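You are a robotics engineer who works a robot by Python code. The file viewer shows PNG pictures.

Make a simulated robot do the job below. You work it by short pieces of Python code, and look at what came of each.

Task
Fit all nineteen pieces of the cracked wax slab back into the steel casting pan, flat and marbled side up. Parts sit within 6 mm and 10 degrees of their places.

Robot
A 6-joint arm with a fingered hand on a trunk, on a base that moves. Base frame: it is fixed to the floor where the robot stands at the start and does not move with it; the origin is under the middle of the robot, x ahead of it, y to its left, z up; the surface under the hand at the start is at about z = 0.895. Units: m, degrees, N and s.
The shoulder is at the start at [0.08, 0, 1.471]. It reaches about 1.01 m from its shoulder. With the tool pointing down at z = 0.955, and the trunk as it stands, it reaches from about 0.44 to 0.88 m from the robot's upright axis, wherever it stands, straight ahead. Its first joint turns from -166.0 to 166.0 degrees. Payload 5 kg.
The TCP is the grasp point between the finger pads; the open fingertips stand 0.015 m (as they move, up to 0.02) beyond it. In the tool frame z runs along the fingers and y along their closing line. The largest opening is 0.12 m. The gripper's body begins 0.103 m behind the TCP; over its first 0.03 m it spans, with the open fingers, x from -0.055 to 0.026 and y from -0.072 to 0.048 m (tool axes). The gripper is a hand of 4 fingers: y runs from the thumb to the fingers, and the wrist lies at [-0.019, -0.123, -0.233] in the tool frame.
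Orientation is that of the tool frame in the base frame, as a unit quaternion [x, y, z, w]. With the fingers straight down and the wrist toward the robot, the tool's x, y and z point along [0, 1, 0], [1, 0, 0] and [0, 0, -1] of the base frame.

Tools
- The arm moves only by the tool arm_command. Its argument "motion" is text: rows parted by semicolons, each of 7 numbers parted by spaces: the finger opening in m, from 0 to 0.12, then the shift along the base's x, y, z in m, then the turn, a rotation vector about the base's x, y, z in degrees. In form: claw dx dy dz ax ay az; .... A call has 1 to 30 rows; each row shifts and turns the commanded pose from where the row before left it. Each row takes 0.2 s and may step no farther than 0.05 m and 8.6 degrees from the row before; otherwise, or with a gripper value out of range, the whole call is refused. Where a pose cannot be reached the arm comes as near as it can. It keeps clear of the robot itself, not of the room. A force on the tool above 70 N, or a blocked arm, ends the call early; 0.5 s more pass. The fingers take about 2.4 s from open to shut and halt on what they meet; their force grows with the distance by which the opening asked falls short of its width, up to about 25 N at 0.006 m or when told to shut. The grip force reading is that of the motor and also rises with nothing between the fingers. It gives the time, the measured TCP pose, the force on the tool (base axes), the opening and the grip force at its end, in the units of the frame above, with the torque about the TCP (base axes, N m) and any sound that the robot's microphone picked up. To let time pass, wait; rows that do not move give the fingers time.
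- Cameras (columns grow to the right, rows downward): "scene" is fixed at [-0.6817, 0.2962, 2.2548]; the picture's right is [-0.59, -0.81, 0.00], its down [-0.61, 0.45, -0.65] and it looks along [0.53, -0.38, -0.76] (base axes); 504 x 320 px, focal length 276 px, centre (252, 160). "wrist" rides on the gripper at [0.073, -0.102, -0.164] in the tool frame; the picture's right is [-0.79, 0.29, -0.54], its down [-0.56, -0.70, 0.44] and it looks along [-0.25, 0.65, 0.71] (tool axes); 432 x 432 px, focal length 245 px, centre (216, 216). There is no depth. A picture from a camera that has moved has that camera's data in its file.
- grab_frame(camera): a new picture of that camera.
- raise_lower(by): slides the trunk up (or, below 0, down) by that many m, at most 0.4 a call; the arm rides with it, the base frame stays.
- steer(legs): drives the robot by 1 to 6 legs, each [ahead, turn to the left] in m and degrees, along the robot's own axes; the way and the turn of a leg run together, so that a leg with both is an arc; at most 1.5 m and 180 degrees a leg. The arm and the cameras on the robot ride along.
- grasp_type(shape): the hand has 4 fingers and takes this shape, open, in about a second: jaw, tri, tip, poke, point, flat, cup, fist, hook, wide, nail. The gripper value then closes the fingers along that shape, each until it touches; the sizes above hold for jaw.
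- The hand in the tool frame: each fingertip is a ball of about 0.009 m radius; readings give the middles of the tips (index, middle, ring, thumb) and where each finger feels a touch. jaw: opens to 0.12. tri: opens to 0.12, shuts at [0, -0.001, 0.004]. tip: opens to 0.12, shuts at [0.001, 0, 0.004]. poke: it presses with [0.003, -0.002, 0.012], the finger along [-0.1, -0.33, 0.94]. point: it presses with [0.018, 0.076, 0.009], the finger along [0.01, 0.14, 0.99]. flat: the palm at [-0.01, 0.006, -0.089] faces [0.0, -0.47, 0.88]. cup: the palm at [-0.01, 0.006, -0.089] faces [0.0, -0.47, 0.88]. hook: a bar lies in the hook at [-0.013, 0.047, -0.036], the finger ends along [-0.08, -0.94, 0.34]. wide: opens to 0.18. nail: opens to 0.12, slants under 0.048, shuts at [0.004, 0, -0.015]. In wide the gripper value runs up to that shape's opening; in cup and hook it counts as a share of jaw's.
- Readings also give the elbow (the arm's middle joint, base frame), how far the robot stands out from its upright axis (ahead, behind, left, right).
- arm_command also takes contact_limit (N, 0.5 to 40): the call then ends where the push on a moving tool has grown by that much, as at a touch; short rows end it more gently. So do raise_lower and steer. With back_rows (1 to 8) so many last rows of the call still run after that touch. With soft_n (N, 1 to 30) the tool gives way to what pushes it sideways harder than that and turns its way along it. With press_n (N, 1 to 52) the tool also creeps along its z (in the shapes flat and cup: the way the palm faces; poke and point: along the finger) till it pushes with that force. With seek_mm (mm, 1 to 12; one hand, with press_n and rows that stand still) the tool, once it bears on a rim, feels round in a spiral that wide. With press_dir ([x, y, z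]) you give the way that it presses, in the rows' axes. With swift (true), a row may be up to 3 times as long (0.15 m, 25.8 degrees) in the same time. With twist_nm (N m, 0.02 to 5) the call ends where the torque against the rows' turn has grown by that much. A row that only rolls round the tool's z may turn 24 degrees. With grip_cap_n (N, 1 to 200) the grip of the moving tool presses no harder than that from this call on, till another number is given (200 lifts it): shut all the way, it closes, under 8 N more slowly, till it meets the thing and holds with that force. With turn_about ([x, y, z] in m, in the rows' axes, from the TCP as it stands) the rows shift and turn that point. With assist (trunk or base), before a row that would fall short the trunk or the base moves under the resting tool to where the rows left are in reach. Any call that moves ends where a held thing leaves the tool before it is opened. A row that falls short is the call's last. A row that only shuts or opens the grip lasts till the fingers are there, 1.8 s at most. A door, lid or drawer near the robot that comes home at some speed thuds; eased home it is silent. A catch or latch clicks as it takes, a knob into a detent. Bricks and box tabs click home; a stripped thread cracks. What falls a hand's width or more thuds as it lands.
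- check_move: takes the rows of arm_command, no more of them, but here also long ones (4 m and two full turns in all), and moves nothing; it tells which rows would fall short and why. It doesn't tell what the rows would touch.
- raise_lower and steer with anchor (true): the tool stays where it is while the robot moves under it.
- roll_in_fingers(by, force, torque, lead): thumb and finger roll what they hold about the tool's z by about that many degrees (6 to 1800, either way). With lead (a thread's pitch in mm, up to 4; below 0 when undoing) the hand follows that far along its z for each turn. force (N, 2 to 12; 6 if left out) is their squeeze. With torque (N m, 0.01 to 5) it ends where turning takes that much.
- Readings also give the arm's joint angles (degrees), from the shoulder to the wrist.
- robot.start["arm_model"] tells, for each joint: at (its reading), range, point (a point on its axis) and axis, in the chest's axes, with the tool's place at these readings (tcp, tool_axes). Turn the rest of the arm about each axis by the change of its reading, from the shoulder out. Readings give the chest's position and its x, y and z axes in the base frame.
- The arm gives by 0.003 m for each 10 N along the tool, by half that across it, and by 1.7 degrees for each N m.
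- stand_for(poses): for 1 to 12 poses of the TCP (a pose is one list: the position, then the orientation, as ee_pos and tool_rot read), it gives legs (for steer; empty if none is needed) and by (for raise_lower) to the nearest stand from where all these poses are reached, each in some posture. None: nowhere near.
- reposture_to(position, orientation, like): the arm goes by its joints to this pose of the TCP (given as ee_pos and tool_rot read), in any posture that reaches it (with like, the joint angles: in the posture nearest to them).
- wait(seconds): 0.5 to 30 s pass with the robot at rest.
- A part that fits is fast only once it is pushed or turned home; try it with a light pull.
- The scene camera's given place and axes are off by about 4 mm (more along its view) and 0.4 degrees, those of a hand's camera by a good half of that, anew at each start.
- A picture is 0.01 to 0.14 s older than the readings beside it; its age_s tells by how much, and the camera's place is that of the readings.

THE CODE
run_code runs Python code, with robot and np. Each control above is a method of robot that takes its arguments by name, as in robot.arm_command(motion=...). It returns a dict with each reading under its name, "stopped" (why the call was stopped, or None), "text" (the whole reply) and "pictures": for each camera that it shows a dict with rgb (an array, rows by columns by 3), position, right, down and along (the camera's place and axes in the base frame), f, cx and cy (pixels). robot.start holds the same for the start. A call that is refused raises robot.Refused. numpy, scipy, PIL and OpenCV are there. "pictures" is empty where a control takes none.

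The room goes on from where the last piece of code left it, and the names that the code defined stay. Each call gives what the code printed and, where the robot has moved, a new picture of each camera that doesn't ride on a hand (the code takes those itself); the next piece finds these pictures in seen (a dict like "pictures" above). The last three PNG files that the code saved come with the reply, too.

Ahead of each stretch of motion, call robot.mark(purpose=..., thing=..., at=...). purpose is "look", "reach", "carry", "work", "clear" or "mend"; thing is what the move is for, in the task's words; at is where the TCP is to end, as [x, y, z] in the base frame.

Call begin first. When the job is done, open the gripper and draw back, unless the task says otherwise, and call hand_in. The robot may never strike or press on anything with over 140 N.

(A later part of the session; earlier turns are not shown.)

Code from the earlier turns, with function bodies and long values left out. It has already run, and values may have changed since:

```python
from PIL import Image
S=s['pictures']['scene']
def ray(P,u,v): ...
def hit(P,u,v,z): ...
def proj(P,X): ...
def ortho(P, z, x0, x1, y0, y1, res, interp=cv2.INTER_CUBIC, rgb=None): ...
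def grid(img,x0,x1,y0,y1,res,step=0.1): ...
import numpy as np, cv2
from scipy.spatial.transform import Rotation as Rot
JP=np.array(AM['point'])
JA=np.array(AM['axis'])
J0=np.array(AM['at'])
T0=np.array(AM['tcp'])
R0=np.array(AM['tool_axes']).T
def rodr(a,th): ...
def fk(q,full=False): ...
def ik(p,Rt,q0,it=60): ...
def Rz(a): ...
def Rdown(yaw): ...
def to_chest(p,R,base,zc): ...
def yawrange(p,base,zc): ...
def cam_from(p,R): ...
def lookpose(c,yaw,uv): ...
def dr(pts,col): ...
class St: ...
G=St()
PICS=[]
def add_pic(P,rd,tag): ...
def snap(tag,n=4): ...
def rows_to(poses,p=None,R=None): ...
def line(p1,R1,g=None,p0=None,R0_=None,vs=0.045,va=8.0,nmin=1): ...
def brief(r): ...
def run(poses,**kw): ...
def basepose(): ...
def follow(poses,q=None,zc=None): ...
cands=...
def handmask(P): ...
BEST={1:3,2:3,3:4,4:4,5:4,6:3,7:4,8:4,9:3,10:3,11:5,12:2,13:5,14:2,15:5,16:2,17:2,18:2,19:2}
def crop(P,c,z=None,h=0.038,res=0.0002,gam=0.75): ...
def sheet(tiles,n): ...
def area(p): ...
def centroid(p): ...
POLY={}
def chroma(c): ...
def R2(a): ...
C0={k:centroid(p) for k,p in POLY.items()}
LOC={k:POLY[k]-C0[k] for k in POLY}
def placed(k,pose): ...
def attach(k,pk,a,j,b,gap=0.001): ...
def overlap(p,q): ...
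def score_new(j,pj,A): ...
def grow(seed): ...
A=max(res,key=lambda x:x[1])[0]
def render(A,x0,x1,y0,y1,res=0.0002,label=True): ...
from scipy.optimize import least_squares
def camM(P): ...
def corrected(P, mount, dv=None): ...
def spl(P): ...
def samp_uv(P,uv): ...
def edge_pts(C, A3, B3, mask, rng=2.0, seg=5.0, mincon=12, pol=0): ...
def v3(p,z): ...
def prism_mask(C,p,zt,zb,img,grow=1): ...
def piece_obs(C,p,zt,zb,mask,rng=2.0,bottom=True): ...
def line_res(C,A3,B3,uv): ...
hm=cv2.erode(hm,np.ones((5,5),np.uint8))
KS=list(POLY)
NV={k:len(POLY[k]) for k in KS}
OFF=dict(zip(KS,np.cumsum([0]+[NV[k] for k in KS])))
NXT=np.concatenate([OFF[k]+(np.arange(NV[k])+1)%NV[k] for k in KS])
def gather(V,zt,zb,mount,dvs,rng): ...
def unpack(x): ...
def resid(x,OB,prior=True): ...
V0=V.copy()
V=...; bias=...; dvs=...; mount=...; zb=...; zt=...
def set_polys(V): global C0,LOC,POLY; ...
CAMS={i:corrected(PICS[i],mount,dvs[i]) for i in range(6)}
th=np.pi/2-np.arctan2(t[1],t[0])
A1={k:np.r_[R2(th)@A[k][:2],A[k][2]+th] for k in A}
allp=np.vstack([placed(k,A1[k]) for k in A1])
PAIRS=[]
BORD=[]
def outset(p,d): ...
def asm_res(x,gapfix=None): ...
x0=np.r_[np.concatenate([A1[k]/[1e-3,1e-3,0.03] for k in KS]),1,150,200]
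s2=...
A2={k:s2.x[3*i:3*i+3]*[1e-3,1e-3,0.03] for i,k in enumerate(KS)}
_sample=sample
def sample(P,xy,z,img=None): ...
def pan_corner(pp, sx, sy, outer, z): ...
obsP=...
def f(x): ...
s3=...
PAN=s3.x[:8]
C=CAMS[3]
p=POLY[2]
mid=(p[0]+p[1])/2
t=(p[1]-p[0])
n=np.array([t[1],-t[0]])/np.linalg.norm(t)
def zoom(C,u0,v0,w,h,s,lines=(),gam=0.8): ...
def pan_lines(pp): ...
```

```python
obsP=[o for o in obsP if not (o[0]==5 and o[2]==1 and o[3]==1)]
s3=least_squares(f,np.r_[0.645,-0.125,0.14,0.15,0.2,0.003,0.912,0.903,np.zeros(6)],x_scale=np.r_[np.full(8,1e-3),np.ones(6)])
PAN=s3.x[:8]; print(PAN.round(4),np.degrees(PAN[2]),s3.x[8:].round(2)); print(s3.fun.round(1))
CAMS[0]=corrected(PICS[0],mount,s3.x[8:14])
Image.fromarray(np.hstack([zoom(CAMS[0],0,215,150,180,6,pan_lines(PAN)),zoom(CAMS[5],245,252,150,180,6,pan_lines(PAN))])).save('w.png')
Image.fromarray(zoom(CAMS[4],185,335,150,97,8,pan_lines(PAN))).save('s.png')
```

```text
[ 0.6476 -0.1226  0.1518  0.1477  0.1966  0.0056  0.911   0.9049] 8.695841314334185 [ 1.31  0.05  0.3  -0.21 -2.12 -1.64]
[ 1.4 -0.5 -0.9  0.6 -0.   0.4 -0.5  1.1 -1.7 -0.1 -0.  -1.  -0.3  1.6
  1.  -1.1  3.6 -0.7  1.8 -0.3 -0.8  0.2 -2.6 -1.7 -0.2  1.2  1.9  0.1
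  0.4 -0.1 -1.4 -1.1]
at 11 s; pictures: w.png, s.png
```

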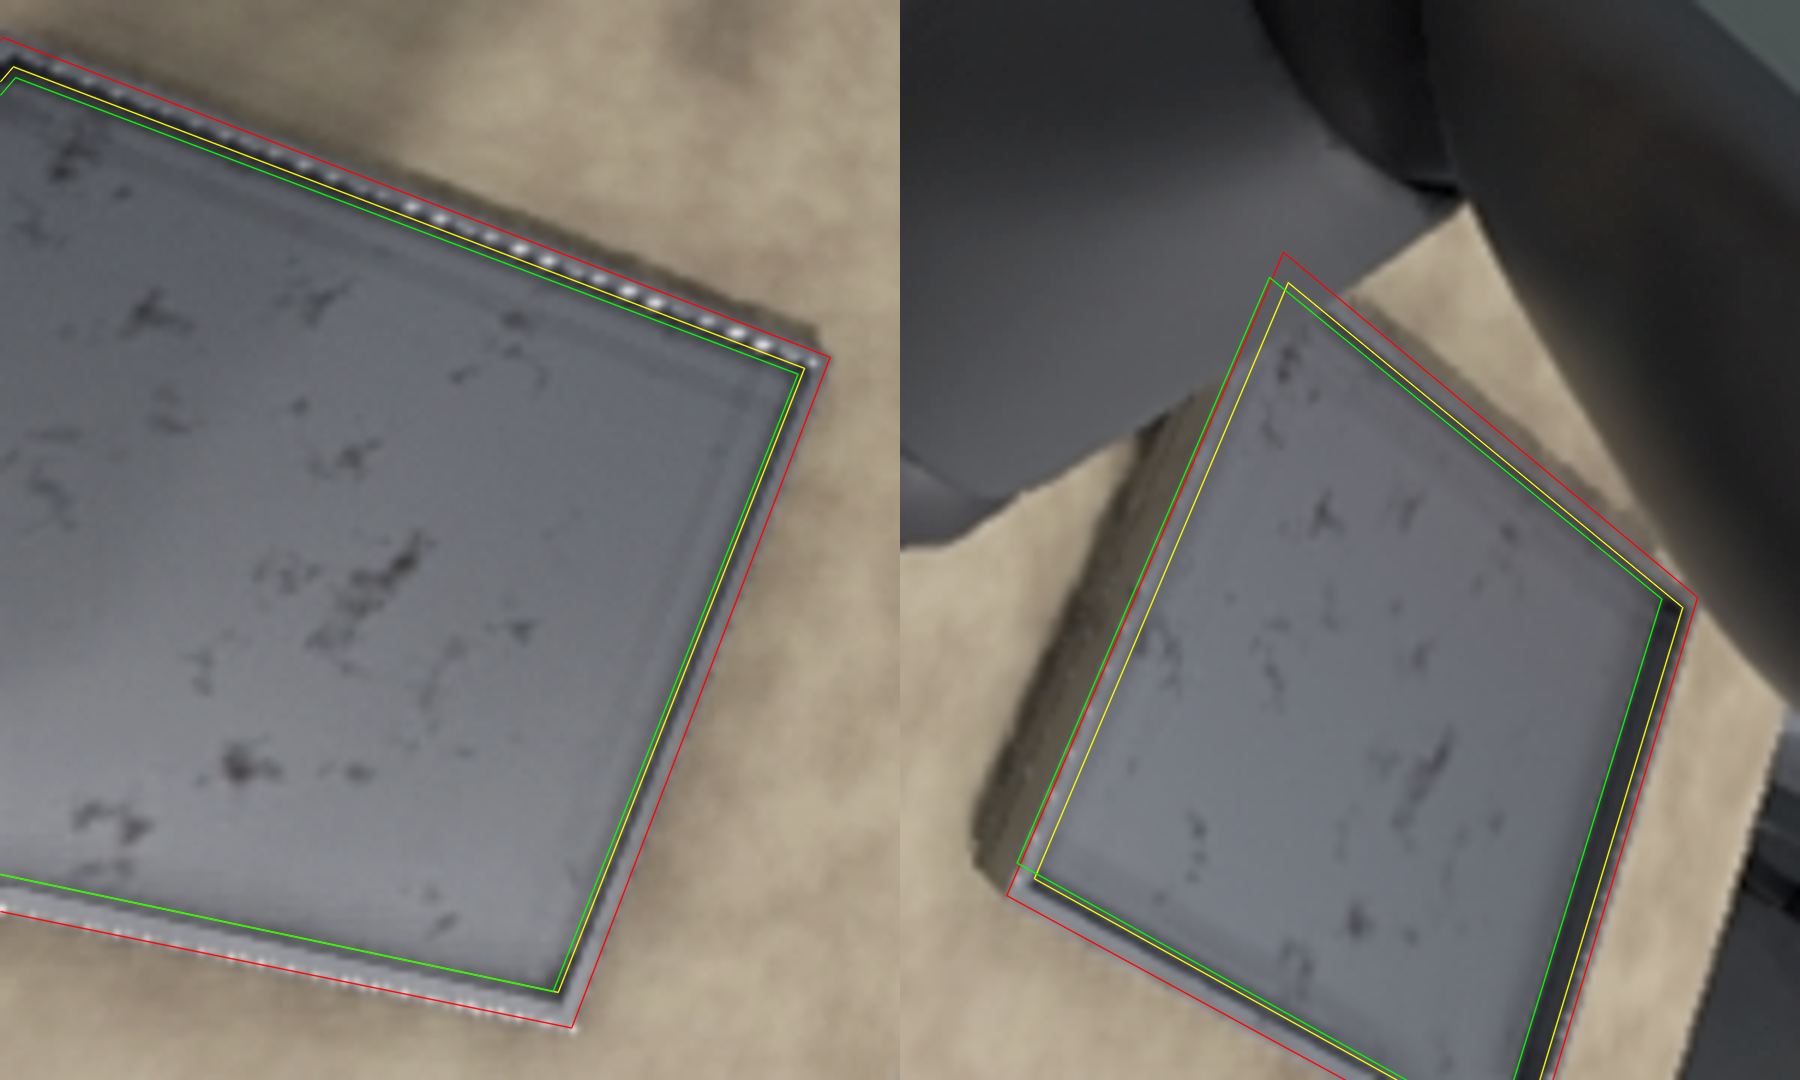

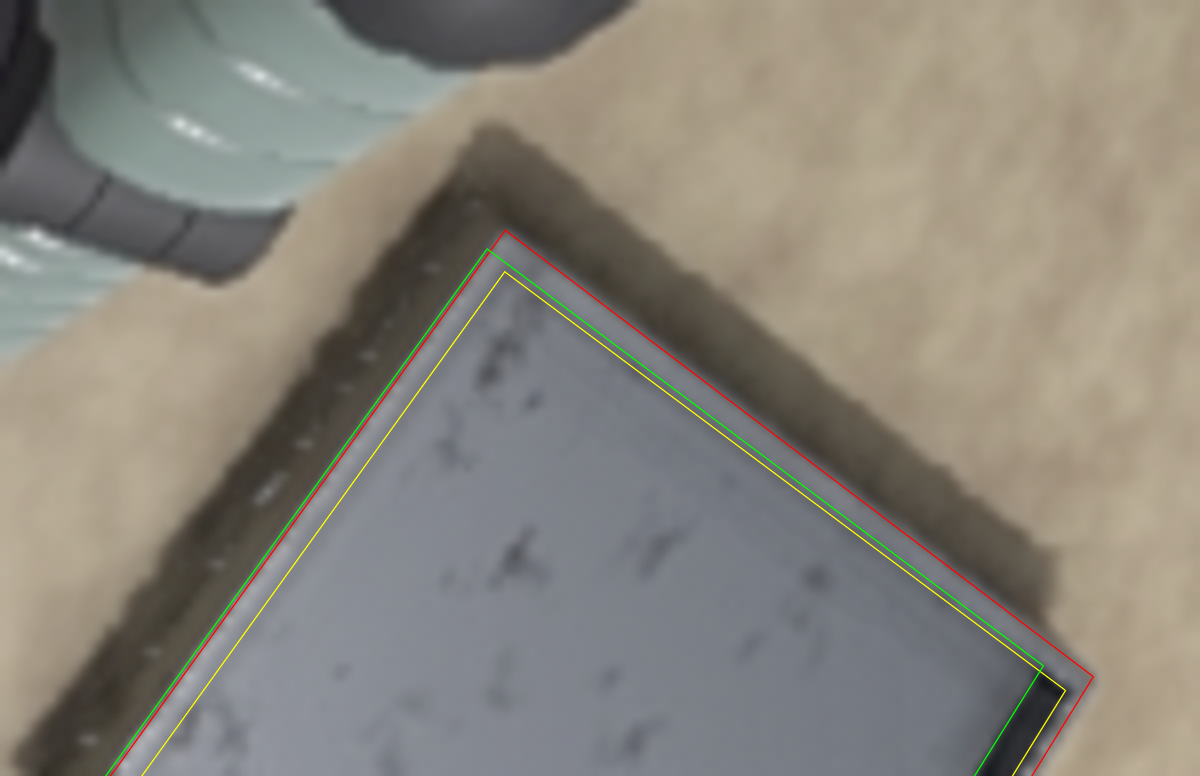

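```python
def pdist(pt,poly):
    return -cv2.pointPolygonTest((poly*1000).astype(np.float32),(float(pt[0]*1000),float(pt[1]*1000)),True)/1000
def normals(p):
    t=np.roll(p,-1,0)-p; L=np.linalg.norm(t,axis=1); t=t/L[:,None]; return t,np.c_[t[:,1],-t[:,0]],L
def grasps(k,maxang=21):
    p=LOC[k]; t,n,L=normals(p); out=[]
    for a in range(len(p)):
        for b in range(a+1,len(p)):
            if np.degrees(np.arccos(np.clip(-n[a]@n[b],-1,1)))>2*maxang: continue
            for sa in np.arange(0.0035,L[a]-0.0034,0.001):
                for sb in np.arange(0.0035,L[b]-0.0034,0.001):
                    pa=p[a]+t[a]*sa; pb=p[b]+t[b]*sb; d=pa-pb; w=np.linalg.norm(d); d/=w
                    an=np.degrees(np.arccos(min(1,min(d@n[a],-d@n[b]))))
                    off=abs(pa[0]*d[1]-pa[1]*d[0])
                    if an>maxang or off>0.008: continue
                    mg=min(sa,L[a]-sa,sb,L[b]-sb)
                    ca=pa+n[a]*0.009; cb=pb+n[b]*0.009
                    cost=(an/12)**2+(off/0.005)**2+(max(0,0.008-mg)/0.003)**2
                    out.append(dict(k=k,a=a,b=b,ca=ca,cb=cb,an=an,off=off,mg=mg,w=np.linalg.norm(ca-cb)-0.018,cost=cost,dir=np.degrees(np.arctan2(*(ca-cb)[::-1]))))
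    return out
GR={k:grasps(k) for k in KS}
SL={k:placed(k,A2[k]) for k in KS}
for k in KS:
    for g in GR[k]:
        d=(g['ca']-g['cb']); d/=np.linalg.norm(d); blk=set(); rim=False
        for c in (g['ca'],g['ca']+0.003*d,g['cb'],g['cb']-0.003*d):
            cs=R2(A2[k][2])@c+A2[k][:2]
            blk|={j for j in KS if j!=k and np.linalg.norm(A2[j][:2]-cs)<0.05 and pdist(cs,SL[j])<0.0105}
            rim|=abs(cs[0])>0.0745-0.008 or abs(cs[1])>0.099-0.008
        g['blk']=frozenset(blk); g['rim']=rim
    best={}
    for g in GR[k]:
        key=(g['a'],g['b'])
        if key not in best or g['cost']<best[key]['cost']: best[key]=g
    print(k,'rot %d'%((np.degrees(A2[k][2]+PAN[2])+180)%360-180),' | '.join('%s c%.1f an%d w%d dir%d %s%s'%(key,g['cost'],g['an'],g['w']*1000,(g['dir']+90)%180-90,sorted(g['blk']),'R' if g['rim'] else '') for key,g in sorted(best.items(),key=lambda x:x[1]['cost'])))
```

```text
1 rot 165 (0, 2) c0.0 an0 w47 dir23 [16]R | (1, 3) c0.0 an1 w35 dir-67 [13]R
2 rot 55 (0, 3) c0.1 an2 w40 dir34 [3, 8] | (2, 4) c0.6 an9 w41 dir-46 [9, 18] | (1, 4) c3.3 an15 w41 dir-69 [4, 9]
3 rot -22 (1, 5) c0.2 an5 w44 dir36 [4, 15] | (3, 6) c1.3 an13 w40 dir-57 [2, 19] | (2, 6) c3.7 an19 w43 dir-88 [2, 13, 15] | (1, 4) c4.0 an16 w44 dir14 [4, 6, 15, 19] | (0, 3) c4.5 an13 w46 dir-32 [2, 9, 15, 19] | (2, 5) c5.7 an19 w45 dir59 [4, 13, 15]
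4 rot -110 (1, 4) c0.0 an1 w36 dir22 [6, 18] | (2, 5) c0.0 an1 w42 dir80 [2, 11] | (0, 3) c1.2 an12 w41 dir-38 [3, 17]
5 rot 44 (1, 3) c0.2 an4 w52 dir-37 [16]R | (0, 2) c0.6 an9 w26 dir47 [7]R
6 rot 170 (0, 3) c0.1 an2 w33 dir39 [11, 19] | (2, 4) c1.5 an5 w41 dir-24 [3, 4, 7, 19]
7 rot 137 (1, 3) c0.0 an2 w32 dir-53 [5, 11]
8 rot -90 (1, 4) c0.1 an3 w47 dir4 [2]R | (0, 2) c0.4 an7 w47 dir-82 [12, 14] | (2, 5) c4.1 an16 w48 dir73 [12, 14, 18] | (0, 3) c6.5 an19 w51 dir-58 [2, 9, 12, 14]
9 rot -48 (1, 4) c0.0 an1 w31 dir49 [2, 10]R | (0, 2) c0.6 an9 w45 dir-38 [3, 14, 15] | (0, 3) c3.9 an15 w47 dir-13 [2, 3, 14, 15] | (2, 5) c5.3 an20 w48 dir-67 [2, 8, 14, 15]
10 rot -178 (0, 2) c0.1 an4 w18 dir3 [9]R
11 rot 67 (1, 3) c0.3 an5 w41 dir23 [7, 17] | (0, 2) c0.8 an10 w28 dir-49 [6]R | (2, 4) c3.4 an19 w27 dir-78 [4]R
12 rot 134 (2, 4) c0.0 an2 w48 dir55 [8]R | (0, 3) c0.5 an8 w42 dir-44 [18]R | (1, 3) c7.6 an20 w48 dir-18 [17, 18]R
13 rot 54 (0, 2) c0.0 an2 w48 dir-47 [19]R | (1, 4) c0.2 an5 w36 dir46 [1, 15]
14 rot -91 (1, 4) c0.2 an4 w51 dir-83 [8]R | (0, 3) c0.2 an2 w41 dir12 [9, 10]R | (0, 2) c2.8 an13 w40 dir-3 [9, 10]R
15 rot -155 (0, 3) c0.0 an0 w40 dir-15 [3]R | (2, 4) c1.1 an7 w42 dir88 [9, 10, 13]R | (1, 4) c1.3 an11 w40 dir71 [9, 10, 13]
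16 rot -61 (1, 3) c0.0 an1 w47 dir66 [1, 5] | (0, 2) c0.1 an2 w33 dir-21 [19]R
17 rot -92 (1, 4) c1.9 an16 w25 dir85 [18]R | (2, 4) c3.6 an18 w27 dir-60 [4]R | (0, 3) c4.6 an16 w52 dir12 [11, 12, 18]R
18 rot 72 (1, 3) c0.1 an4 w39 dir12 [4, 12] | (2, 4) c0.4 an6 w39 dir78 [8, 17]
19 rot 93 (0, 2) c0.6 an9 w37 dir11 [3, 16] | (1, 3) c1.3 an13 w41 dir-74 [6, 13]
at 11 s; pictures: none, as the robot has not moved
```

```python
import time
BASE=(0.0668,0.1069,54.85)
def okq(q,zc):
    return abs(q[5])<113 and q[3]>12 and abs(q[6])<169 and abs(q[4])<161 and fk(q,True)[2][2][2]+zc>0.99
def yawr(xy,zc,zs=(0.92,0.965)):
    sh=np.array(BASE[:2])+0.08*np.array([np.cos(np.radians(BASE[2])),np.sin(np.radians(BASE[2]))])
    rad=np.degrees(np.arctan2(xy[1]-sh[1],xy[0]-sh[0])); lo,hi=-999,999
    for z in zs:
        q,e=ik(*to_chest([*xy,z],Rdown(rad),BASE,zc),[BASE[2]-rad,45,0,70,0,-70,0.])
        if e>1e-3 or not okq(q,zc): return None
        for sg in (-1,1):
            qq=q; last=0
            for d in range(6,181,6):
                q2,e=ik(*to_chest([*xy,z],Rdown(rad+sg*d),BASE,zc),qq,it=12)
                if e>1e-3 or np.abs(q2-qq).max()>40 or not okq(q2,zc): break
                qq=q2; last=d
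            if sg<0: lo=max(lo,rad-last)
            else: hi=min(hi,rad+last)
    return (round(lo),round(hi))
def to_pan(pose,flip):
    a=PAN[2]+np.pi*flip
    return np.r_[PAN[:2]+R2(a)@pose[:2],pose[2]+a]
ZCS=[1.37,1.42,1.47,1.52,1.56]
t0=time.time()
YP={k:[yawr(C0[k],zc) for zc in ZCS] for k in KS}
YQ={(k,fl):[yawr(to_pan(A2[k],fl)[:2],zc) for zc in ZCS] for k in KS for fl in (0,1)}
print(time.time()-t0)
for k in KS: print(k,YP[k],'||',YQ[k,0],'||',YQ[k,1])
# wall: room corner line in two hand views
print(hit(CAMS[0],527/3,952/3,0),hit(CAMS[0],700/3,1030/3,0),hit(CAMS[0],850/3,1085/3,0))
ims=[zoom(CAMS[1],150,0,282,230,3),zoom(CAMS[0],150,190,200,230,3)]
Image.fromarray(np.hstack(ims)).save('w.png')
```

```text
84.75241422653198
1 [(-38, 76), (-26, 64), (-14, 52), (10, 28), None] || [(-116, 52), (-128, 70), (-152, 58), (-140, 46), (-128, 34)] || [(-92, 64), (-104, 82), (-122, 88), (-134, 76), (-122, 64)]
2 [(-72, 102), (-66, 96), (-54, 84), (-42, 72), (-30, 60)] || [(-93, 51), (-111, 63), (-123, 93), (-153, 81), (-135, 63)] || [(-109, 65), (-127, 77), (-145, 65), (-133, 53), (-121, 41)]
3 [(-67, 83), (-61, 77), (-49, 65), (-37, 53), (-25, 41)] || [(-102, 54), (-114, 72), (-132, 78), (-144, 66), (-132, 54)] || [(-100, 56), (-118, 80), (-136, 80), (-136, 62), (-124, 50)]
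4 [(-85, 89), (-79, 83), (-67, 71), (-55, 59), (-43, 47)] || [(-105, 69), (-123, 81), (-141, 69), (-129, 57), (-117, 45)] || [(-97, 47), (-109, 59), (-127, 89), (-157, 77), (-145, 65)]
5 [(-103, 95), (-91, 83), (-85, 77), (-73, 65), (-61, 53)] || [(-134, 52), (-122, 40), (-116, 34), (-104, 22), (-92, 10)] || [None, (-96, 48), (-108, 66), (-120, 84), (-132, 108)]
6 [(-71, 115), (-89, 109), (-77, 97), (-65, 85), (-53, 73)] || [(-114, 72), (-144, 66), (-132, 54), (-120, 42), (-108, 30)] || [None, (-106, 56), (-118, 74), (-136, 92), (-148, 74)]
7 [(-65, 103), (-77, 127), (-107, 115), (-89, 97), (-77, 85)] || [(-132, 54), (-126, 48), (-114, 36), (-102, 24), (-90, 12)] || [None, (-99, 51), (-111, 63), (-123, 81), (-141, 99)]
8 [(-60, 78), (-72, 96), (-90, 120), (-120, 114), (-108, 102)] || [None, (-101, 61), (-113, 79), (-131, 97), (-143, 79)] || [(-124, 68), (-148, 62), (-136, 50), (-124, 38), (-112, 26)]
9 [(-53, 139), (-71, 133), (-77, 121), (-65, 109), (-53, 97)] || [None, (-106, 56), (-118, 68), (-130, 98), (-154, 80)] || [(-119, 73), (-137, 61), (-125, 49), (-113, 37), (-107, 31)]
10 [(-49, 89), (-61, 107), (-73, 125), (-97, 131), (-97, 113)] || [None, (-102, 48), (-114, 60), (-126, 84), (-144, 96)] || [(-136, 62), (-124, 50), (-118, 44), (-106, 32), (-94, 20)]
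11 [None, (-68, 76), (-80, 94), (-92, 106), (-104, 142)] || [(-123, 69), (-129, 57), (-123, 51), (-111, 39), (-99, 27)] || [None, (-103, 47), (-115, 65), (-133, 89), (-163, 83)]
12 [None, (-52, 110), (-64, 134), (-88, 140), (-94, 128)] || [(-92, 64), (-104, 82), (-122, 88), (-134, 76), (-122, 64)] || [(-115, 53), (-127, 77), (-157, 65), (-145, 53), (-133, 41)]
13 [None, (-54, 90), (-66, 108), (-78, 120), (-90, 150)] || [(-107, 49), (-119, 61), (-137, 79), (-149, 61), (-137, 49)] || [(-101, 67), (-113, 91), (-143, 79), (-125, 61), (-119, 55)]
14 [(-30, 114), (-42, 126), (-60, 150), (-90, 144), (-78, 132)] || [None, (-97, 53), (-109, 65), (-121, 83), (-133, 107)] || [(-134, 52), (-122, 40), (-116, 34), (-104, 22), (-92, 10)]
15 [None, (-54, 66), (-66, 84), (-78, 96), (-90, 108)] || [None, (-111, 51), (-123, 69), (-141, 81), (-153, 69)] || [(-110, 82), (-134, 70), (-128, 58), (-116, 46), (-110, 40)]
16 [None, (-35, 115), (-47, 127), (-59, 145), (-71, 169)] || [(-125, 67), (-143, 55), (-137, 49), (-125, 37), (-113, 25)] || [None, (-100, 62), (-112, 80), (-130, 98), (-142, 80)]
17 [None, (-35, 103), (-47, 115), (-59, 127), (-71, 145)] || [(-108, 84), (-126, 72), (-132, 66), (-120, 54), (-108, 42)] || [(-100, 38), (-112, 56), (-124, 74), (-148, 80), (-148, 62)]
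18 [None, (-35, 91), (-47, 103), (-59, 115), (-71, 127)] || [(-96, 60), (-114, 96), (-132, 78), (-132, 66), (-120, 54)] || [(-106, 50), (-118, 68), (-136, 74), (-148, 62), (-136, 50)]
19 [None, (-44, 76), (-56, 88), (-68, 100), (-74, 112)] || [(-110, 70), (-128, 70), (-140, 58), (-128, 46), (-122, 40)] || [(-91, 53), (-103, 65), (-121, 89), (-151, 83), (-139, 71)]
[ 1.00031427 -0.62915097  0.        ] [ 1.02721377 -1.02906807  0.        ] [ 1.07830718 -1.43398655  0.        ]
at 11 s; pictures: w.png
```

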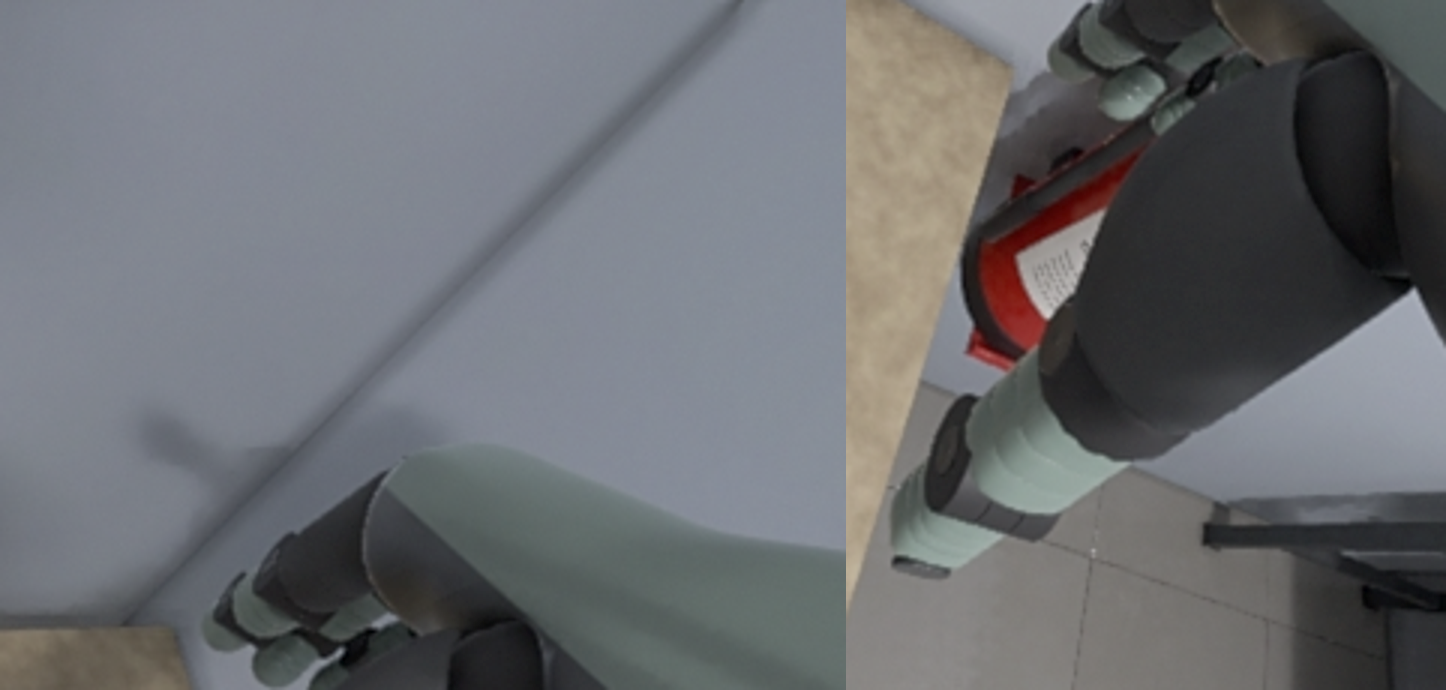

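```python
from scipy.optimize import linprog
import itertools
WN=np.array([np.cos(np.radians(6.1)),np.sin(np.radians(6.1))])
for i,uv in ((2,(288,70)),(3,(240,125)),(3,(200,45)),(4,(215,95)),(5,(240,65))): pass
WD=0.921
HANDPTS=[((0.073,-0.102),0.035),((-0.019,-0.123),0.06),((-0.05,0.05),0.012),((0.02,0.05),0.012),((-0.05,-0.07),0.012),((0.02,-0.07),0.012)]
def wall_clear(xy,yaw):
    R=Rdown(yaw)[:2,:2]
    return min(WD-(np.array(xy)+R@np.array(p))@WN-r_ for p,r_ in HANDPTS)
def feas(g,fl):
    k=g['k']; rot=np.degrees(A2[k][2]+PAN[2])+180*fl; out=[]
    for sw in (0,1):
        for m in (-360,0,360):
            y=g['dir']+180*sw+m
            if abs(y)>170 or wall_clear(C0[k],y)<0.008: continue
            for m2 in (-720,-360,0,360):
                y2=y+rot+m2
                if abs(y2)>175: continue
                for i,zc in enumerate(ZCS):
                    a,b=YP[k][i],YQ[k,fl][i]
                    if a and b and a[0]<=y<=a[1] and b[0]<=y2<=b[1]:
                        mg=min(y-a[0],a[1]-y,y2-b[0],b[1]-y2)
                        out.append((0.9*(i!=2)+0.3*abs(i-2)+abs(y2-y)/200+max(0,10-mg)/15+(abs(y-15)+abs(y2+30))/400,sw,y,y2,zc))
    return min(out) if out else None
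FG={}
for fl in (0,1):
    tot=0
    for k in KS:
        best={}
        for g in GR[k]:
            if g['cost']>4: continue
            fe=feas(g,fl)
            if fe is None: continue
            c=g['cost']+fe[0]; key=(g['blk'],g['rim'])
            if key not in best or c<best[key][0]: best[key]=(c,g,fe)
        FG[k,fl]=sorted(best.values(),key=lambda x:x[0])
        if FG[k,fl]:
            c,g,fe=FG[k,fl][0]; tot+=c; print(fl,k,round(c,2),(g['a'],g['b']),'an%d'%g['an'],'yaw %d->%d'%fe[2:4],fe[4],len(best))
        else: print(fl,k,'NONE')
    print('total',tot)
```

```text
0 1 NONE
0 2 1.08 (0, 3) an3 yaw 33->88 1.47 6
0 3 3.2 (3, 6) an13 yaw -57->-79 1.37 4
0 4 0.75 (1, 4) an1 yaw 22->-87 1.47 18
0 5 0.66 (1, 3) an4 yaw -37->6 1.47 4
0 6 4.03 (0, 3) an11 yaw 45->-143 1.42 3
0 7 3.43 (1, 3) an4 yaw 125->-97 1.42 3
0 8 0.71 (1, 4) an3 yaw 4->-85 1.47 7
0 9 0.42 (1, 4) an1 yaw 49->1 1.47 10
0 10 NONE
0 11 1.4 (0, 2) an10 yaw -49->18 1.47 4
0 12 2.85 (0, 3) an12 yaw -47->87 1.47 2
0 13 0.56 (0, 2) an2 yaw -47->6 1.47 5
0 14 0.76 (0, 3) an3 yaw 13->-78 1.47 5
0 15 2.31 (1, 4) an11 yaw 71->-84 1.47 4
0 16 0.55 (1, 3) an1 yaw 66->5 1.47 10
0 17 2.63 (1, 4) an16 yaw 85->-6 1.47 3
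0 18 2.0 (1, 3) an4 yaw 12->85 1.42 5
0 19 4.49 (1, 3) an14 yaw -73->19 1.56 2
total 31.830906241379832
1 1 NONE
1 2 0.88 (0, 3) an2 yaw 34->-90 1.47 3
1 3 NONE
1 4 1.61 (1, 4) an6 yaw 19->88 1.47 10
1 5 1.48 (0, 2) an9 yaw 47->-88 1.47 2
1 6 0.31 (0, 3) an2 yaw 39->30 1.47 13
1 7 0.6 (1, 3) an2 yaw -53->-96 1.47 3
1 8 1.34 (0, 2) an7 yaw -82->7 1.47 4
1 9 4.96 (0, 2) an13 yaw 138->-89 1.37 4
1 10 0.25 (0, 2) an4 yaw 3->5 1.47 2
1 11 0.99 (1, 3) an5 yaw 23->-88 1.47 10
1 12 0.48 (2, 4) an2 yaw 55->10 1.47 4
1 13 1.02 (1, 4) an5 yaw 46->-78 1.47 7
1 14 2.41 (1, 4) an4 yaw -83->4 1.52 2
1 15 0.31 (0, 3) an0 yaw -15->8 1.47 7
1 16 2.84 (0, 2) an2 yaw -22->96 1.52 2
1 17 5.83 (2, 4) an18 yaw -60->27 1.56 2
1 18 0.84 (1, 3) an4 yaw 13->-93 1.47 10
1 19 1.14 (0, 2) an9 yaw 11->-75 1.47 6
total 27.27267743502773
at 11 s; pictures: none, as the robot has not moved
```

```python
# room corner: dark line
def darkline(C,a,b,n=12,w=6):
    a=np.array(a,float);b=np.array(b,float);t=(b-a)/np.linalg.norm(b-a);nn=np.array([-t[1],t[0]]);out=[]
    for s_ in np.linspace(0,1,n):
        o=np.arange(-w,w,0.1); uv=a+(b-a)*s_+nn*o[:,None]
        pr=np.mean([cv2.remap(C['rgb'].astype(np.float32).mean(2),(uv[:,0]+t[0]*d-0.5).astype(np.float32)[None],(uv[:,1]+t[1]*d-0.5).astype(np.float32)[None],cv2.INTER_CUBIC)[0] for d in range(-3,4)],0)
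        out.append(uv[np.argmin(pr)])
    return np.array(out)
def az(C,uvs): 
    a=[np.arctan2(*ray(C,*uv)[1::-1]) for uv in uvs]; return np.median(a),np.std(a)
a1=az(CAMS[1],darkline(CAMS[1],(205,197),(390,8)))
e=proj(S,np.array([[0.86,0.77,0.895],[1.1,0.865,0.895]]))
a2=az(S,darkline(S,e[0],e[1],w=3))
print(a1,a2,e)
Mx=np.array([[np.cos(a1[0]),-np.cos(a2[0])],[np.sin(a1[0]),-np.sin(a2[0])]]); tt=np.linalg.solve(Mx,S['position'][:2]-CAMS[1]['position'][:2])
corner=CAMS[1]['position'][:2]+tt[0]*Mx[:,0]; print('corner',corner,corner@WN)
for i,uv in ((1,(625/3,628/3)),(0,(617/3,637/3)),(0,(5/3,272/3)),(2,(506/2,3/2)),(2,(620/2,290/2)),(3,(1228/2-432,1)),(4,(296/2,2/2))):
    h=hit(CAMS[i],*uv,0.897); print(i,h.round(4),(h[:2]@WN).round(4))
for k in (1,2,3,4,5): print(k,C0[k]@WN)
```

```text
(np.float64(0.7287175690490821), np.float64(0.0011378434279487471)) (np.float64(0.3065575442818735), np.float64(0.0011218704802942326)) [[ 37.91175866 185.63661718]
 [ 14.61310439 167.84962426]]
corner [0.86229932 0.78493135] 0.9408269387900912
1 [0.8558 0.7354 0.897 ] 0.9291
0 [ 0.9587 -0.2803  0.897 ] 0.9235
0 [0.9169 0.1667 0.897 ] 0.9294
2 [0.8609 0.6556 0.897 ] 0.9257
2 [0.8837 0.4386 0.897 ] 0.9253
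3 [0.8672 0.6106 0.897 ] 0.9272
4 [0.8767 0.4241 0.897 ] 0.9168
1 0.8521978151099369
2 0.8067489389602217
3 0.8484635834677504
4 0.8329634150902725
5 0.8153221896757208
at 11 s; pictures: none, as the robot has not moved
```

```python
WD=0.934
HANDPTS=[((0.073,-0.102),0.035),((-0.019,-0.123),0.06),((-0.045,0.042),0.011),((0.015,0.048),0.012),((-0.045,-0.062),0.012),((0.016,-0.062),0.012)]
FG={}
for fl in (0,1):
    tot=0
    for k in KS:
        best={}
        for g in GR[k]:
            if g['cost']>4.5: continue
            fe=feas(g,fl)
            if fe is None: continue
            c=g['cost']+fe[0]; key=(g['blk'],g['rim'])
            if key not in best or c<best[key][0]: best[key]=(c,g,fe)
        FG[k,fl]=sorted(best.values(),key=lambda x:x[0])
        if FG[k,fl]:
            c,g,fe=FG[k,fl][0]; tot+=c
            if c>1.5 or k in (1,3): print(fl,k,round(c,2),(g['a'],g['b']),'an%d'%g['an'],'yaw %d->%d'%fe[2:4],fe[4],len(best),round(wall_clear(C0[k],fe[2]),3))
        else: print(fl,k,'NONE')
    print('total',tot)
```

```text
0 1 NONE
0 3 0.47 (1, 5) an5 yaw 36->13 1.47 11 0.016
0 6 4.03 (0, 3) an11 yaw 45->-143 1.42 3 0.079
0 7 3.43 (1, 3) an4 yaw 125->-97 1.42 3 0.044
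0 10 NONE
0 12 2.85 (0, 3) an12 yaw -47->87 1.47 2 0.212
0 15 2.31 (1, 4) an11 yaw 71->-84 1.47 4 0.285
0 17 2.63 (1, 4) an16 yaw 85->-6 1.47 3 0.289
0 18 2.0 (1, 3) an4 yaw 12->85 1.42 5 0.318
0 19 4.49 (1, 3) an14 yaw -73->19 1.56 2 0.305
total 29.0983401350847
1 1 0.19 (0, 2) an0 yaw 23->8 1.47 3 0.017
1 3 NONE
1 4 1.61 (1, 4) an6 yaw 19->88 1.47 12 0.039
1 9 4.96 (0, 2) an13 yaw 138->-89 1.37 4 0.062
1 14 2.41 (1, 4) an4 yaw -83->4 1.52 2 0.187
1 16 2.84 (0, 2) an2 yaw -22->96 1.52 2 0.291
1 17 5.83 (2, 4) an18 yaw -60->27 1.56 2 0.291
total 27.465562555032967
at 11 s; pictures: none, as the robot has not moved
```

```python
lib3=r'''
JAn=JA/np.maximum(1e-9,np.linalg.norm(JA,axis=1,keepdims=True))
WT=R0.T@(JP[5]-T0); SH=JP[1]
_h=(JP[5]-SH).copy(); _h[2]=0; _h/=np.linalg.norm(_h); AZ0=np.arctan2(_h[1],_h[0])
_u=JP[3]-SH; _f=JP[5]-JP[3]; L1=np.linalg.norm(_u); L2=np.linalg.norm(_f)
U0=np.arctan2(_u[2],_u@_h); F0=np.arctan2(_f[2],_f@_h)
def wrap(a): return (a+180)%360-180
def sub1(w,u,v):
    u=u-w*(w@u); v=v-w*(w@v); return np.arctan2(w@np.cross(u,v),u@v)
def aik(p,R,sign=-1):
    Wc=p+R@WT-SH; d=np.linalg.norm(Wc)
    if d>=L1+L2: return None
    q1=-(np.arctan2(Wc[1],Wc[0])-AZ0); el=np.arctan2(Wc[2],np.hypot(Wc[0],Wc[1]))
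    U=el-np.arccos((L1*L1+d*d-L2*L2)/(2*L1*d)); F=el+np.arccos((L2*L2+d*d-L1*L1)/(2*L2*d))
    q2=U-U0; q4=F-F0-q2
    Ra=rodr(JAn[0],q1)@rodr(JAn[1],q2+q4); Rw=Ra.T@R@R0.T
    w1,w2,w3=JAn[4],JAn[5],JAn[6]; v=Rw@w3; c12=w1@w2
    al=(c12*(w2@w3)-w1@v)/(c12**2-1); be=(c12*(w1@v)-w2@w3)/(c12**2-1); cr=np.cross(w1,w2)
    g2=(1-al*al-be*be-2*al*be*c12)/(cr@cr)
    if g2<0: return None
    for sg in (1,-1):
        z=al*w1+be*w2+sg*np.sqrt(g2)*cr
        q6=sub1(w2,w3,z); q5=sub1(w1,z,v)
        if wrap(J0[5]+np.degrees(q6))*sign>0: break
    Rr=(rodr(w1,q5)@rodr(w2,q6)).T@Rw; q7=sub1(w3,w2,Rr@w2)
    q=wrap(J0+np.degrees([q1,q2,0,q4,q5,q6,q7]))
    return q,L1*np.sin(U)
def Rgrip(yaw,tilt=0): return Rdown(yaw)@Rot.from_euler('y',tilt,degrees=True).as_matrix()
def margin(p,R,zc,base=None):
    s_=aik(*to_chest(p,R,BASE if base is None else base,zc))
    if s_ is None: return -99
    q,ez=s_
    return min(115-abs(q[5]),(q[3]-8)/2,172-abs(q[6]),164-abs(q[4]),(ez+zc-0.985)*300)
'''
exec(lib3)
print(aik(*to_chest(G.last['ee_pos'],G.R,BASE,1.471)),G.last['joint angles'])
from functools import lru_cache
@lru_cache(None)
def mg_at(x,y,yaw,tilt,zc): return min(margin(np.array([x,y,z]),Rgrip(yaw,tilt),zc) for z in (0.92,0.96))
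def wall_clear3(xy,yaw,tilt):
    R=Rgrip(yaw,tilt)
    H=[((0.073,-0.102,-0.164),0.035),((-0.019,-0.123,-0.233),0.06),((-0.045,0.042,-0.09),0.011),((0.015,0.048,-0.09),0.012),((-0.045,0.042,-0.04),0.011),((0.015,0.048,-0.0),0.012),((-0.045,-0.062,-0.13),0.012),((0.016,-0.062,-0.13),0.012)]
    return min(WD-(np.array(xy)+(R@np.array(p))[:2])@WN-r_ for p,r_ in H)
def feas(g,fl):
    k=g['k']; rot=np.degrees(A2[k][2]+PAN[2])+180*fl; return feas2(k,fl,int(round(g['dir']/2)*2),round(rot))
@lru_cache(None)
def feas2(k,fl,d,rot):
    out=[]; tp=to_pan(A2[k],fl)
    for sw in (0,1):
        y=wrap(d+180*sw-20)+20; y2=wrap(y+rot+30)-30
        if abs(y-20)>140 or abs(y2+30)>155: continue
        for tilt in (0,10,-10,20,-20):
            if wall_clear3(C0[k],y,tilt)<0.012: continue
            for zc in (1.47,1.42,1.52):
                m=min(mg_at(*C0[k].round(3),y,tilt,zc),mg_at(*tp[:2].round(3),y2,tilt,zc))
                if m>2.5: out.append((1.2*(zc!=1.47)+abs(tilt)/25+abs(y2-y)/300+max(0,6-m)/6+(abs(y-15)+abs(y2+30))/400,sw,y,y2,zc,tilt))
    return min(out) if out else None
FG={}
for fl in (0,1):
    tot=0
    for k in KS:
        best={}
        for g in GR[k]:
            if g['cost']>4.5: continue
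            fe=feas(g,fl)
            if fe is None: continue
            c=g['cost']+fe[0]; key=(g['blk'],g['rim'])
            if key not in best or c<best[key][0]: best[key]=(c,g,fe)
        FG[k,fl]=sorted(best.values(),key=lambda x:x[0])
        if FG[k,fl]:
            c,g,fe=FG[k,fl][0]; tot+=c
            print(fl,k,round(c,2),(g['a'],g['b']),'an%d'%g['an'],'yaw %d->%d'%fe[2:4],fe[4:],len(best))
        else: print(fl,k,'NONE')
    print('total',tot)
```

```text
(array([  52.49532145,   20.19754627,    0.        ,  105.9995957 ,
         -3.70282055, -112.04229677,  -11.32723902]), np.float64(-0.3687117233274897)) [52.5, 20.3, 0.0, 105.8, -3.4, -111.7, -11.3]
0 1 2.25 (0, 2) an3 yaw 20->-175 (1.47, 20) 2
0 2 0.9 (0, 3) an2 yaw 34->89 (1.47, 0) 6
0 3 0.43 (1, 5) an5 yaw 36->13 (1.47, 0) 13
0 4 0.56 (1, 4) an1 yaw 22->-89 (1.47, 0) 26
0 5 0.58 (1, 3) an4 yaw -38->6 (1.47, 0) 4
0 6 1.53 (0, 3) an4 yaw 42->-147 (1.47, 10) 6
0 7 1.63 (1, 3) an2 yaw 126->-97 (1.47, -10) 3
0 8 0.57 (1, 4) an3 yaw 4->-86 (1.47, 0) 7
0 9 0.34 (1, 4) an1 yaw 50->2 (1.47, 0) 11
0 10 NONE
0 11 1.29 (0, 2) an10 yaw -50->18 (1.47, 0) 10
0 12 1.58 (0, 3) an9 yaw -46->89 (1.47, 0) 4
0 13 0.47 (0, 2) an2 yaw -48->7 (1.47, 0) 7
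0 14 0.6 (0, 3) an3 yaw 14->-78 (1.47, 0) 6
0 15 2.06 (1, 4) an11 yaw 72->-84 (1.47, 0) 7
0 16 0.45 (1, 3) an1 yaw 66->5 (1.47, 0) 10
0 17 2.48 (1, 4) an16 yaw 86->-6 (1.47, 0) 3
0 18 0.91 (1, 3) an7 yaw 10->82 (1.47, 0) 5
0 19 2.76 (1, 3) an13 yaw -74->19 (1.47, 20) 6
total 21.391354830784586
1 1 0.17 (0, 2) an0 yaw 24->9 (1.47, 0) 4
1 2 0.67 (0, 3) an2 yaw 34->-91 (1.47, 0) 6
1 3 5.59 (2, 6) an19 yaw 92->-111 (1.47, -20) 3
1 4 1.08 (1, 4) an1 yaw 22->91 (1.47, 0) 26
1 5 1.25 (0, 2) an9 yaw 48->-88 (1.47, 0) 2
1 6 0.3 (0, 3) an2 yaw 40->31 (1.47, 0) 15
1 7 0.53 (1, 3) an2 yaw -52->-95 (1.47, 0) 3
1 8 1.0 (0, 2) an7 yaw -82->8 (1.47, 0) 6
1 9 2.41 (0, 2) an10 yaw 140->-88 (1.47, -10) 4
1 10 0.24 (0, 2) an4 yaw 4->5 (1.47, 0) 2
1 11 0.81 (1, 3) an5 yaw 24->-88 (1.47, 0) 10
1 12 0.4 (2, 4) an2 yaw 56->11 (1.47, 0) 4
1 13 0.81 (1, 4) an5 yaw 46->-79 (1.47, 0) 8
1 14 2.37 (1, 4) an4 yaw -84->4 (1.52, 0) 2
1 15 0.27 (0, 3) an0 yaw -16->8 (1.47, 0) 8
1 16 2.06 (0, 2) an2 yaw -22->97 (1.52, 0) 2
1 17 4.91 (2, 4) an18 yaw -60->28 (1.47, 10) 2
1 18 0.67 (1, 3) an4 yaw 14->-94 (1.47, 0) 11
1 19 0.99 (0, 2) an9 yaw 12->-75 (1.47, 0) 6
total 26.537507889482857
at 11 s; pictures: none, as the robot has not moved
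```

```python
def table(k,fl,ys,tilts=(-25,-15,0,15,25),zcs=(1.37,1.42,1.47,1.51,1.555)):
    rot=np.degrees(A2[k][2]+PAN[2])+180*fl; tp=to_pan(A2[k],fl)
    for y in ys:
        y2=wrap(y+rot+30)-30
        for tilt in tilts:
            a=[int(mg_at(*C0[k].round(3),y,tilt,zc)) for zc in zcs]; b=[int(mg_at(*tp[:2].round(3),round(y2),tilt,zc)) for zc in zcs]
            if max(a)>1 and max(b)>1: print(k,fl,'yaw',y,'->',round(y2),'tilt',tilt,a,b,'wall',round(wall_clear3(C0[k],y,tilt),3))
table(10,0,(3,13,183,-177,173))
table(1,0,(23,-67))
table(3,1,(36,44,-57))
table(9,1,(49,-38))
table(17,1,(85,-95,-60))
```

```text
10 0 yaw 13 -> -166 tilt 25 [0, 14, 28, 38, 34] [-17, -12, -6, -1, 4] wall 0.173
1 0 yaw 23 -> -172 tilt 15 [24, 21, 15, 4, -99] [-9, -3, 4, -99, -99] wall 0.011
1 0 yaw 23 -> -172 tilt 25 [23, 18, 11, -99, -99] [-6, -1, 5, -99, -99] wall 0.008
3 1 yaw 36 -> -167 tilt 25 [20, 14, -99, -99, -99] [-9, -4, 3, -99, -99] wall -0.001
3 1 yaw 44 -> -159 tilt 25 [13, -99, -99, -99, -99] [-7, -2, 3, 9, -99] wall -0.007
9 1 yaw -38 -> 94 tilt -25 [4, 6, -99, -99, -99] [4, 10, -99, -99, -99] wall 0.137
9 1 yaw -38 -> 94 tilt -15 [4, 9, 16, 7, -99] [4, -99, -99, -99, -99] wall 0.146
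17 1 yaw -95 -> -7 tilt 25 [-15, -10, -5, 0, 4] [11, 19, 25, 28, 23] wall 0.301
17 1 yaw -60 -> 28 tilt 0 [-13, -7, -2, 2, 8] [7, 13, 19, 24, 26] wall 0.292
17 1 yaw -60 -> 28 tilt 15 [-3, 1, 7, 12, 18] [3, 8, 14, 19, 13] wall 0.308
17 1 yaw -60 -> 28 tilt 25 [-3, 9, 15, 20, 25] [1, 6, 13, -99, -99] wall 0.309
at 11 s; pictures: none, as the robot has not moved
```

```python
ZS=(1.37,1.42,1.47,1.515,1.555)
def make_feas(base,z0):
    @lru_cache(None)
    def mz(x,y,yaw,tilt):
        return tuple(min(margin(np.array([x,y,z]),Rgrip(yaw,tilt),zc,base) for z in (0.92,0.955)) for zc in ZS)
    def side(m): 
        c=[(abs(zc-z0)*8+0.3*(zc!=z0)+max(0,7-mm)/5,zc) for zc,mm in zip(ZS,m) if mm>2.5]
        return min(c) if c else None
    @lru_cache(None)
    def f2(k,fl,d):
        rot=round(np.degrees(A2[k][2]+PAN[2])+180*fl); out=[]; tp=to_pan(A2[k],fl)
        for sw in (0,1):
            y=wrap(d+180*sw-20)+20; y2=wrap(y+rot+30)-30
            if abs(y-20)>150 or abs(y2+30)>160: continue
            for tilt in (0,10,-10,20,-20):
                if wall_clear3(C0[k],y,tilt)<0.012: continue
                a=side(mz(*C0[k].round(3),y,tilt))
                if not a: continue
                b=side(mz(*tp[:2].round(3),y2,tilt))
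                if b:
                    out.append((a[0]+b[0]+abs(tilt)/15+abs(y2-y)/300+(abs(y-15)+abs(y2+30))/400,sw,y,y2,a[1],b[1],tilt))
                    if tilt==0 and a[0]+b[0]<0.6: break
        return min(out) if out else None
    return f2
def all_grasps(base,z0,fl,f2):
    FG={}
    for k in KS:
        best={}
        for g in GR[k]:
            if g['cost']>4.5: continue
            fe=f2(k,fl,int(round(g['dir']/3)*3))
            if fe is None: continue
            c=g['cost']+fe[0]; key=(g['blk'],g['rim'])
            if key not in best or c<best[key][0]: best[key]=(c,g,fe)
        FG[k]=sorted(best.values(),key=lambda x:x[0])
    return FG
FGS={}
t0=time.time()
for hd,z0 in ((54.85,1.47),(10,1.47),(10,1.515),(-15,1.515)):
    base=(BASE[0],BASE[1],hd); f2=make_feas(base,z0)
    for fl in (0,1):
        FG=all_grasps(base,z0,fl,f2); FGS[hd,z0,fl]=FG
        print(hd,z0,fl,'tot %.1f'%sum(v[0][0] if v else 9 for v in FG.values()),[(k,round(v[0][0],1),'an%d'%v[0][1]['an'],*[float(a) for a in v[0][2][2:]]) if v else (k,None) for k,v in FG.items() if not v or v[0][0]>1.7],round(time.time()-t0))
```

```text
54.85 1.47 0 tot 28.6 [(1, np.float64(3.5), 'an2', 111.0, -84.0, 1.37, 1.47, -20.0), (6, np.float64(1.8), 'an4', 42.0, -147.0, 1.47, 1.47, 10.0), (7, np.float64(1.9), 'an2', 126.0, -97.0, 1.47, 1.47, -10.0), (10, np.float64(4.4), 'an5', 6.0, -173.0, 1.47, 1.555, 20.0), (12, np.float64(1.9), 'an8', -45.0, 90.0, 1.47, 1.47, 0.0), (15, np.float64(2.1), 'an11', 72.0, -84.0, 1.47, 1.47, 0.0), (17, np.float64(2.5), 'an16', 84.0, -8.0, 1.47, 1.47, 0.0), (19, np.float64(3.3), 'an13', -75.0, 18.0, 1.47, 1.47, 20.0)] 14
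54.85 1.47 1 tot 26.3 [(3, np.float64(5.3), 'an16', 120.0, -83.0, 1.37, 1.47, -20.0), (9, np.float64(2.7), 'an9', 141.0, -87.0, 1.47, 1.47, -10.0), (14, np.float64(2.1), 'an4', -84.0, 4.0, 1.515, 1.47, 0.0), (17, np.float64(5.2), 'an18', -60.0, 28.0, 1.555, 1.47, 0.0)] 22
10 1.47 0 tot 33.2 [(1, np.float64(3.3), 'an5', 108.0, -87.0, 1.42, 1.47, -20.0), (6, np.float64(2.1), 'an4', 42.0, -147.0, 1.47, 1.515, 0.0), (10, None), (12, np.float64(2.1), 'an8', -45.0, 90.0, 1.47, 1.515, 0.0), (15, np.float64(2.1), 'an11', 72.0, -84.0, 1.47, 1.47, 0.0), (17, np.float64(2.5), 'an16', 84.0, -8.0, 1.47, 1.47, 0.0), (19, np.float64(3.2), 'an9', 12.0, 105.0, 1.47, 1.515, -20.0)] 38
10 1.47 1 tot 25.5 [(3, np.float64(3.8), 'an13', -57.0, 100.0, 1.42, 1.515, 0.0), (8, np.float64(1.7), 'an7', -84.0, 6.0, 1.515, 1.47, 0.0), (9, np.float64(2.2), 'an9', -39.0, 93.0, 1.47, 1.47, -10.0), (14, np.float64(1.8), 'an4', -84.0, 4.0, 1.515, 1.47, 0.0), (16, np.float64(1.9), 'an4', -24.0, 95.0, 1.47, 1.555, 0.0), (17, np.float64(5.4), 'an18', -60.0, 28.0, 1.555, 1.47, 0.0)] 47
10 1.515 0 tot 31.6 [(1, np.float64(3.7), 'an5', 108.0, -87.0, 1.42, 1.515, -20.0), (7, np.float64(1.9), 'an2', 126.0, -97.0, 1.47, 1.515, 0.0), (10, None), (15, np.float64(1.9), 'an7', 90.0, -66.0, 1.515, 1.515, 0.0), (17, np.float64(2.5), 'an16', 84.0, -8.0, 1.515, 1.515, 0.0), (19, np.float64(2.6), 'an9', 12.0, 105.0, 1.515, 1.515, -20.0)] 63
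10 1.515 1 tot 23.4 [(3, np.float64(3.5), 'an13', -57.0, 100.0, 1.42, 1.515, 0.0), (9, np.float64(2.8), 'an9', -39.0, 93.0, 1.515, 1.47, -10.0), (17, np.float64(5.0), 'an18', -60.0, 28.0, 1.515, 1.515, 10.0)] 74
-15 1.515 0 tot 30.6 [(1, np.float64(3.2), 'an7', 30.0, -165.0, 1.47, 1.555, 0.0), (10, None), (15, np.float64(1.9), 'an7', 90.0, -66.0, 1.515, 1.515, 0.0), (17, np.float64(2.5), 'an16', 84.0, -8.0, 1.515, 1.515, 0.0), (19, np.float64(2.3), 'an9', 12.0, 105.0, 1.515, 1.515, -10.0)] 89
-15 1.515 1 tot 24.6 [(3, np.float64(4.3), 'an14', -54.0, 103.0, 1.42, 1.515, 0.0), (9, np.float64(2.2), 'an9', -39.0, 93.0, 1.515, 1.47, 0.0), (17, np.float64(4.8), 'an18', -60.0, 28.0, 1.555, 1.515, 0.0)] 102
at 11 s; pictures: none, as the robot has not moved
```

```python
NB={k:{} for k in KS}
for k,a,j,b in PAIRS: NB[k][a]=j; NB[j][b]=k
WALL={k:{a:(ax,sg) for kk,a,ax,sg in BORD if kk==k} for k in KS}
PW,PL=0.151,0.200
def clearance(k,S_,corner,g0=0.00025):
    t,n,L=normals(SL[k]); Aub=[];b=[]
    for a in range(NV[k]):
        if a in NB[k]:
            if NB[k][a] in S_: Aub.append([*n[a],1]); b.append(g0)
        else:
            ax,sg=WALL[k][a]; Aub.append([*n[a],1]); b.append(g0 if sg==corner[ax] else (0.0028,0.0023)[ax])
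    if not Aub: return 0.003
    for th in np.arange(0,6.28,np.pi/8): Aub.append([np.cos(th),np.sin(th),0]); b.append(0.003)
    return -linprog([0,0,-1],A_ub=Aub,b_ub=b,bounds=[(None,None)]*3).fun
def order_dp(FG,corner,wblk=2.0):
    n=19; N=1<<n; idx=np.arange(N); bit={k:i for i,k in enumerate(KS)}; cost=np.zeros((n,N),np.float32); info={}
    for k in KS:
        rel=sorted(set(NB[k].values())|set().union(*[g['blk'] for c,g,fe in FG[k]])); tab=np.zeros(1<<len(rel)); cc={}
        for m in range(1<<len(rel)):
            S_={j for i,j in enumerate(rel) if m>>i&1}; key=frozenset(S_&set(NB[k].values()))
            if key not in cc: cc[key]=clearance(k,key,corner)
            cl=cc[key]*1000
            c,g,fe=min(((c+wblk*bool(g['blk']&S_),g,fe) for c,g,fe in FG[k]),key=lambda x:x[0])
            tab[m]=c+8*max(0,1.5-cl)**2; info[k,frozenset(S_)]=(cl,g,fe,bool(g['blk']&S_))
        sub=sum(((idx>>bit[j])&1)<<i for i,j in enumerate(rel)); cost[bit[k]]=tab[sub]; info[k]=set(rel)
    best=np.full(N,1e9,np.float32); best[0]=0; arg=np.zeros(N,np.int8); pc=sum((idx>>i)&1 for i in range(n))
    for lv in range(n):
        s_=idx[pc==lv]
        for i in range(n):
            s1=s_[(s_>>i)&1==0]; c=best[s1]+cost[i,s1]; s2=s1|(1<<i); m=c<best[s2]-1e-5; best[s2[m]]=c[m]; arg[s2[m]]=i
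    o=[]; s_=N-1
    while s_: o.append(KS[arg[s_]]); s_^=1<<int(arg[s_])
    o=o[::-1]
    return best[-1],[(k,*info[k,frozenset(set(o[:i])&info[k])]) for i,k in enumerate(o)]
ORD={}
for corner in ((1,1),(1,-1),(-1,1),(-1,-1)):
    c,o=order_dp(FGS[10,1.515,1],corner); ORD[corner]=o
    print(corner,round(float(c),1),' '.join('%d(%.1f%s)'%(k,cl,'B' if b else '') for k,cl,g,fe,b in o))
```

```text
(1, 1) 56.3 12(2.4) 18(3.3) 17(1.1) 8(1.5) 14(1.4B) 4(3.0) 11(1.2B) 2(1.7B) 9(2.1B) 3(2.1B) 6(1.7B) 19(2.5B) 7(1.4B) 5(1.7B) 16(1.4B) 10(1.5B) 15(1.5B) 13(1.5B) 1(1.3B)
(1, -1) 56.6 5(2.3) 7(2.1B) 11(2.1B) 17(2.3) 16(2.5) 4(2.7) 6(1.5B) 19(1.8B) 18(2.7B) 1(1.5B) 13(1.6B) 3(1.1B) 15(1.5B) 12(1.1) 2(2.0B) 8(1.2B) 9(1.3B) 10(1.7B) 14(1.1B)
(-1, 1) 52.7 14(2.4) 10(1.8) 9(2.5B) 15(2.1) 8(1.6) 2(2.4B) 3(2.2B) 13(1.4) 19(2.7B) 12(1.5) 18(1.8B) 4(2.0B) 17(1.2B) 1(1.3) 16(1.2B) 6(1.8B) 11(1.3B) 7(2.6B) 5(1.1B)
(-1, -1) 50.8 1(2.4) 16(2.3) 13(2.4) 19(2.4B) 15(2.2) 10(2.1) 3(2.1B) 9(1.5B) 14(1.2) 2(2.5B) 8(1.4B) 18(2.9) 4(2.0B) 6(1.8B) 5(1.5) 7(1.1B) 11(1.2B) 17(1.2B) 12(1.1B)
at 11 s; pictures: none, as the robot has not moved
```

```python
def enh(a): return (255*np.clip(a/110.,0,1)**0.7).astype(np.uint8)
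t=[]
for i,B in ((3,(0.75,0.87,0.48,0.6,0.0002)),(2,(0.75,0.87,0.48,0.6,0.0002)),(2,(0.53,0.65,0.46,0.58,0.0002)),(5,(0.46,0.58,0.12,0.24,0.0002)),(2,(0.44,0.56,0.23,0.35,0.0002)),(4,(0.78,0.9,0.3,0.42,0.0002))):
    t.append(grid(enh(ortho(CAMS[i],0.905,*B))[:600,:600],*B,step=0.02))
Image.fromarray(sheet(t,3)).save('w.png')
```

```text
at 11 s; pictures: w.png
```

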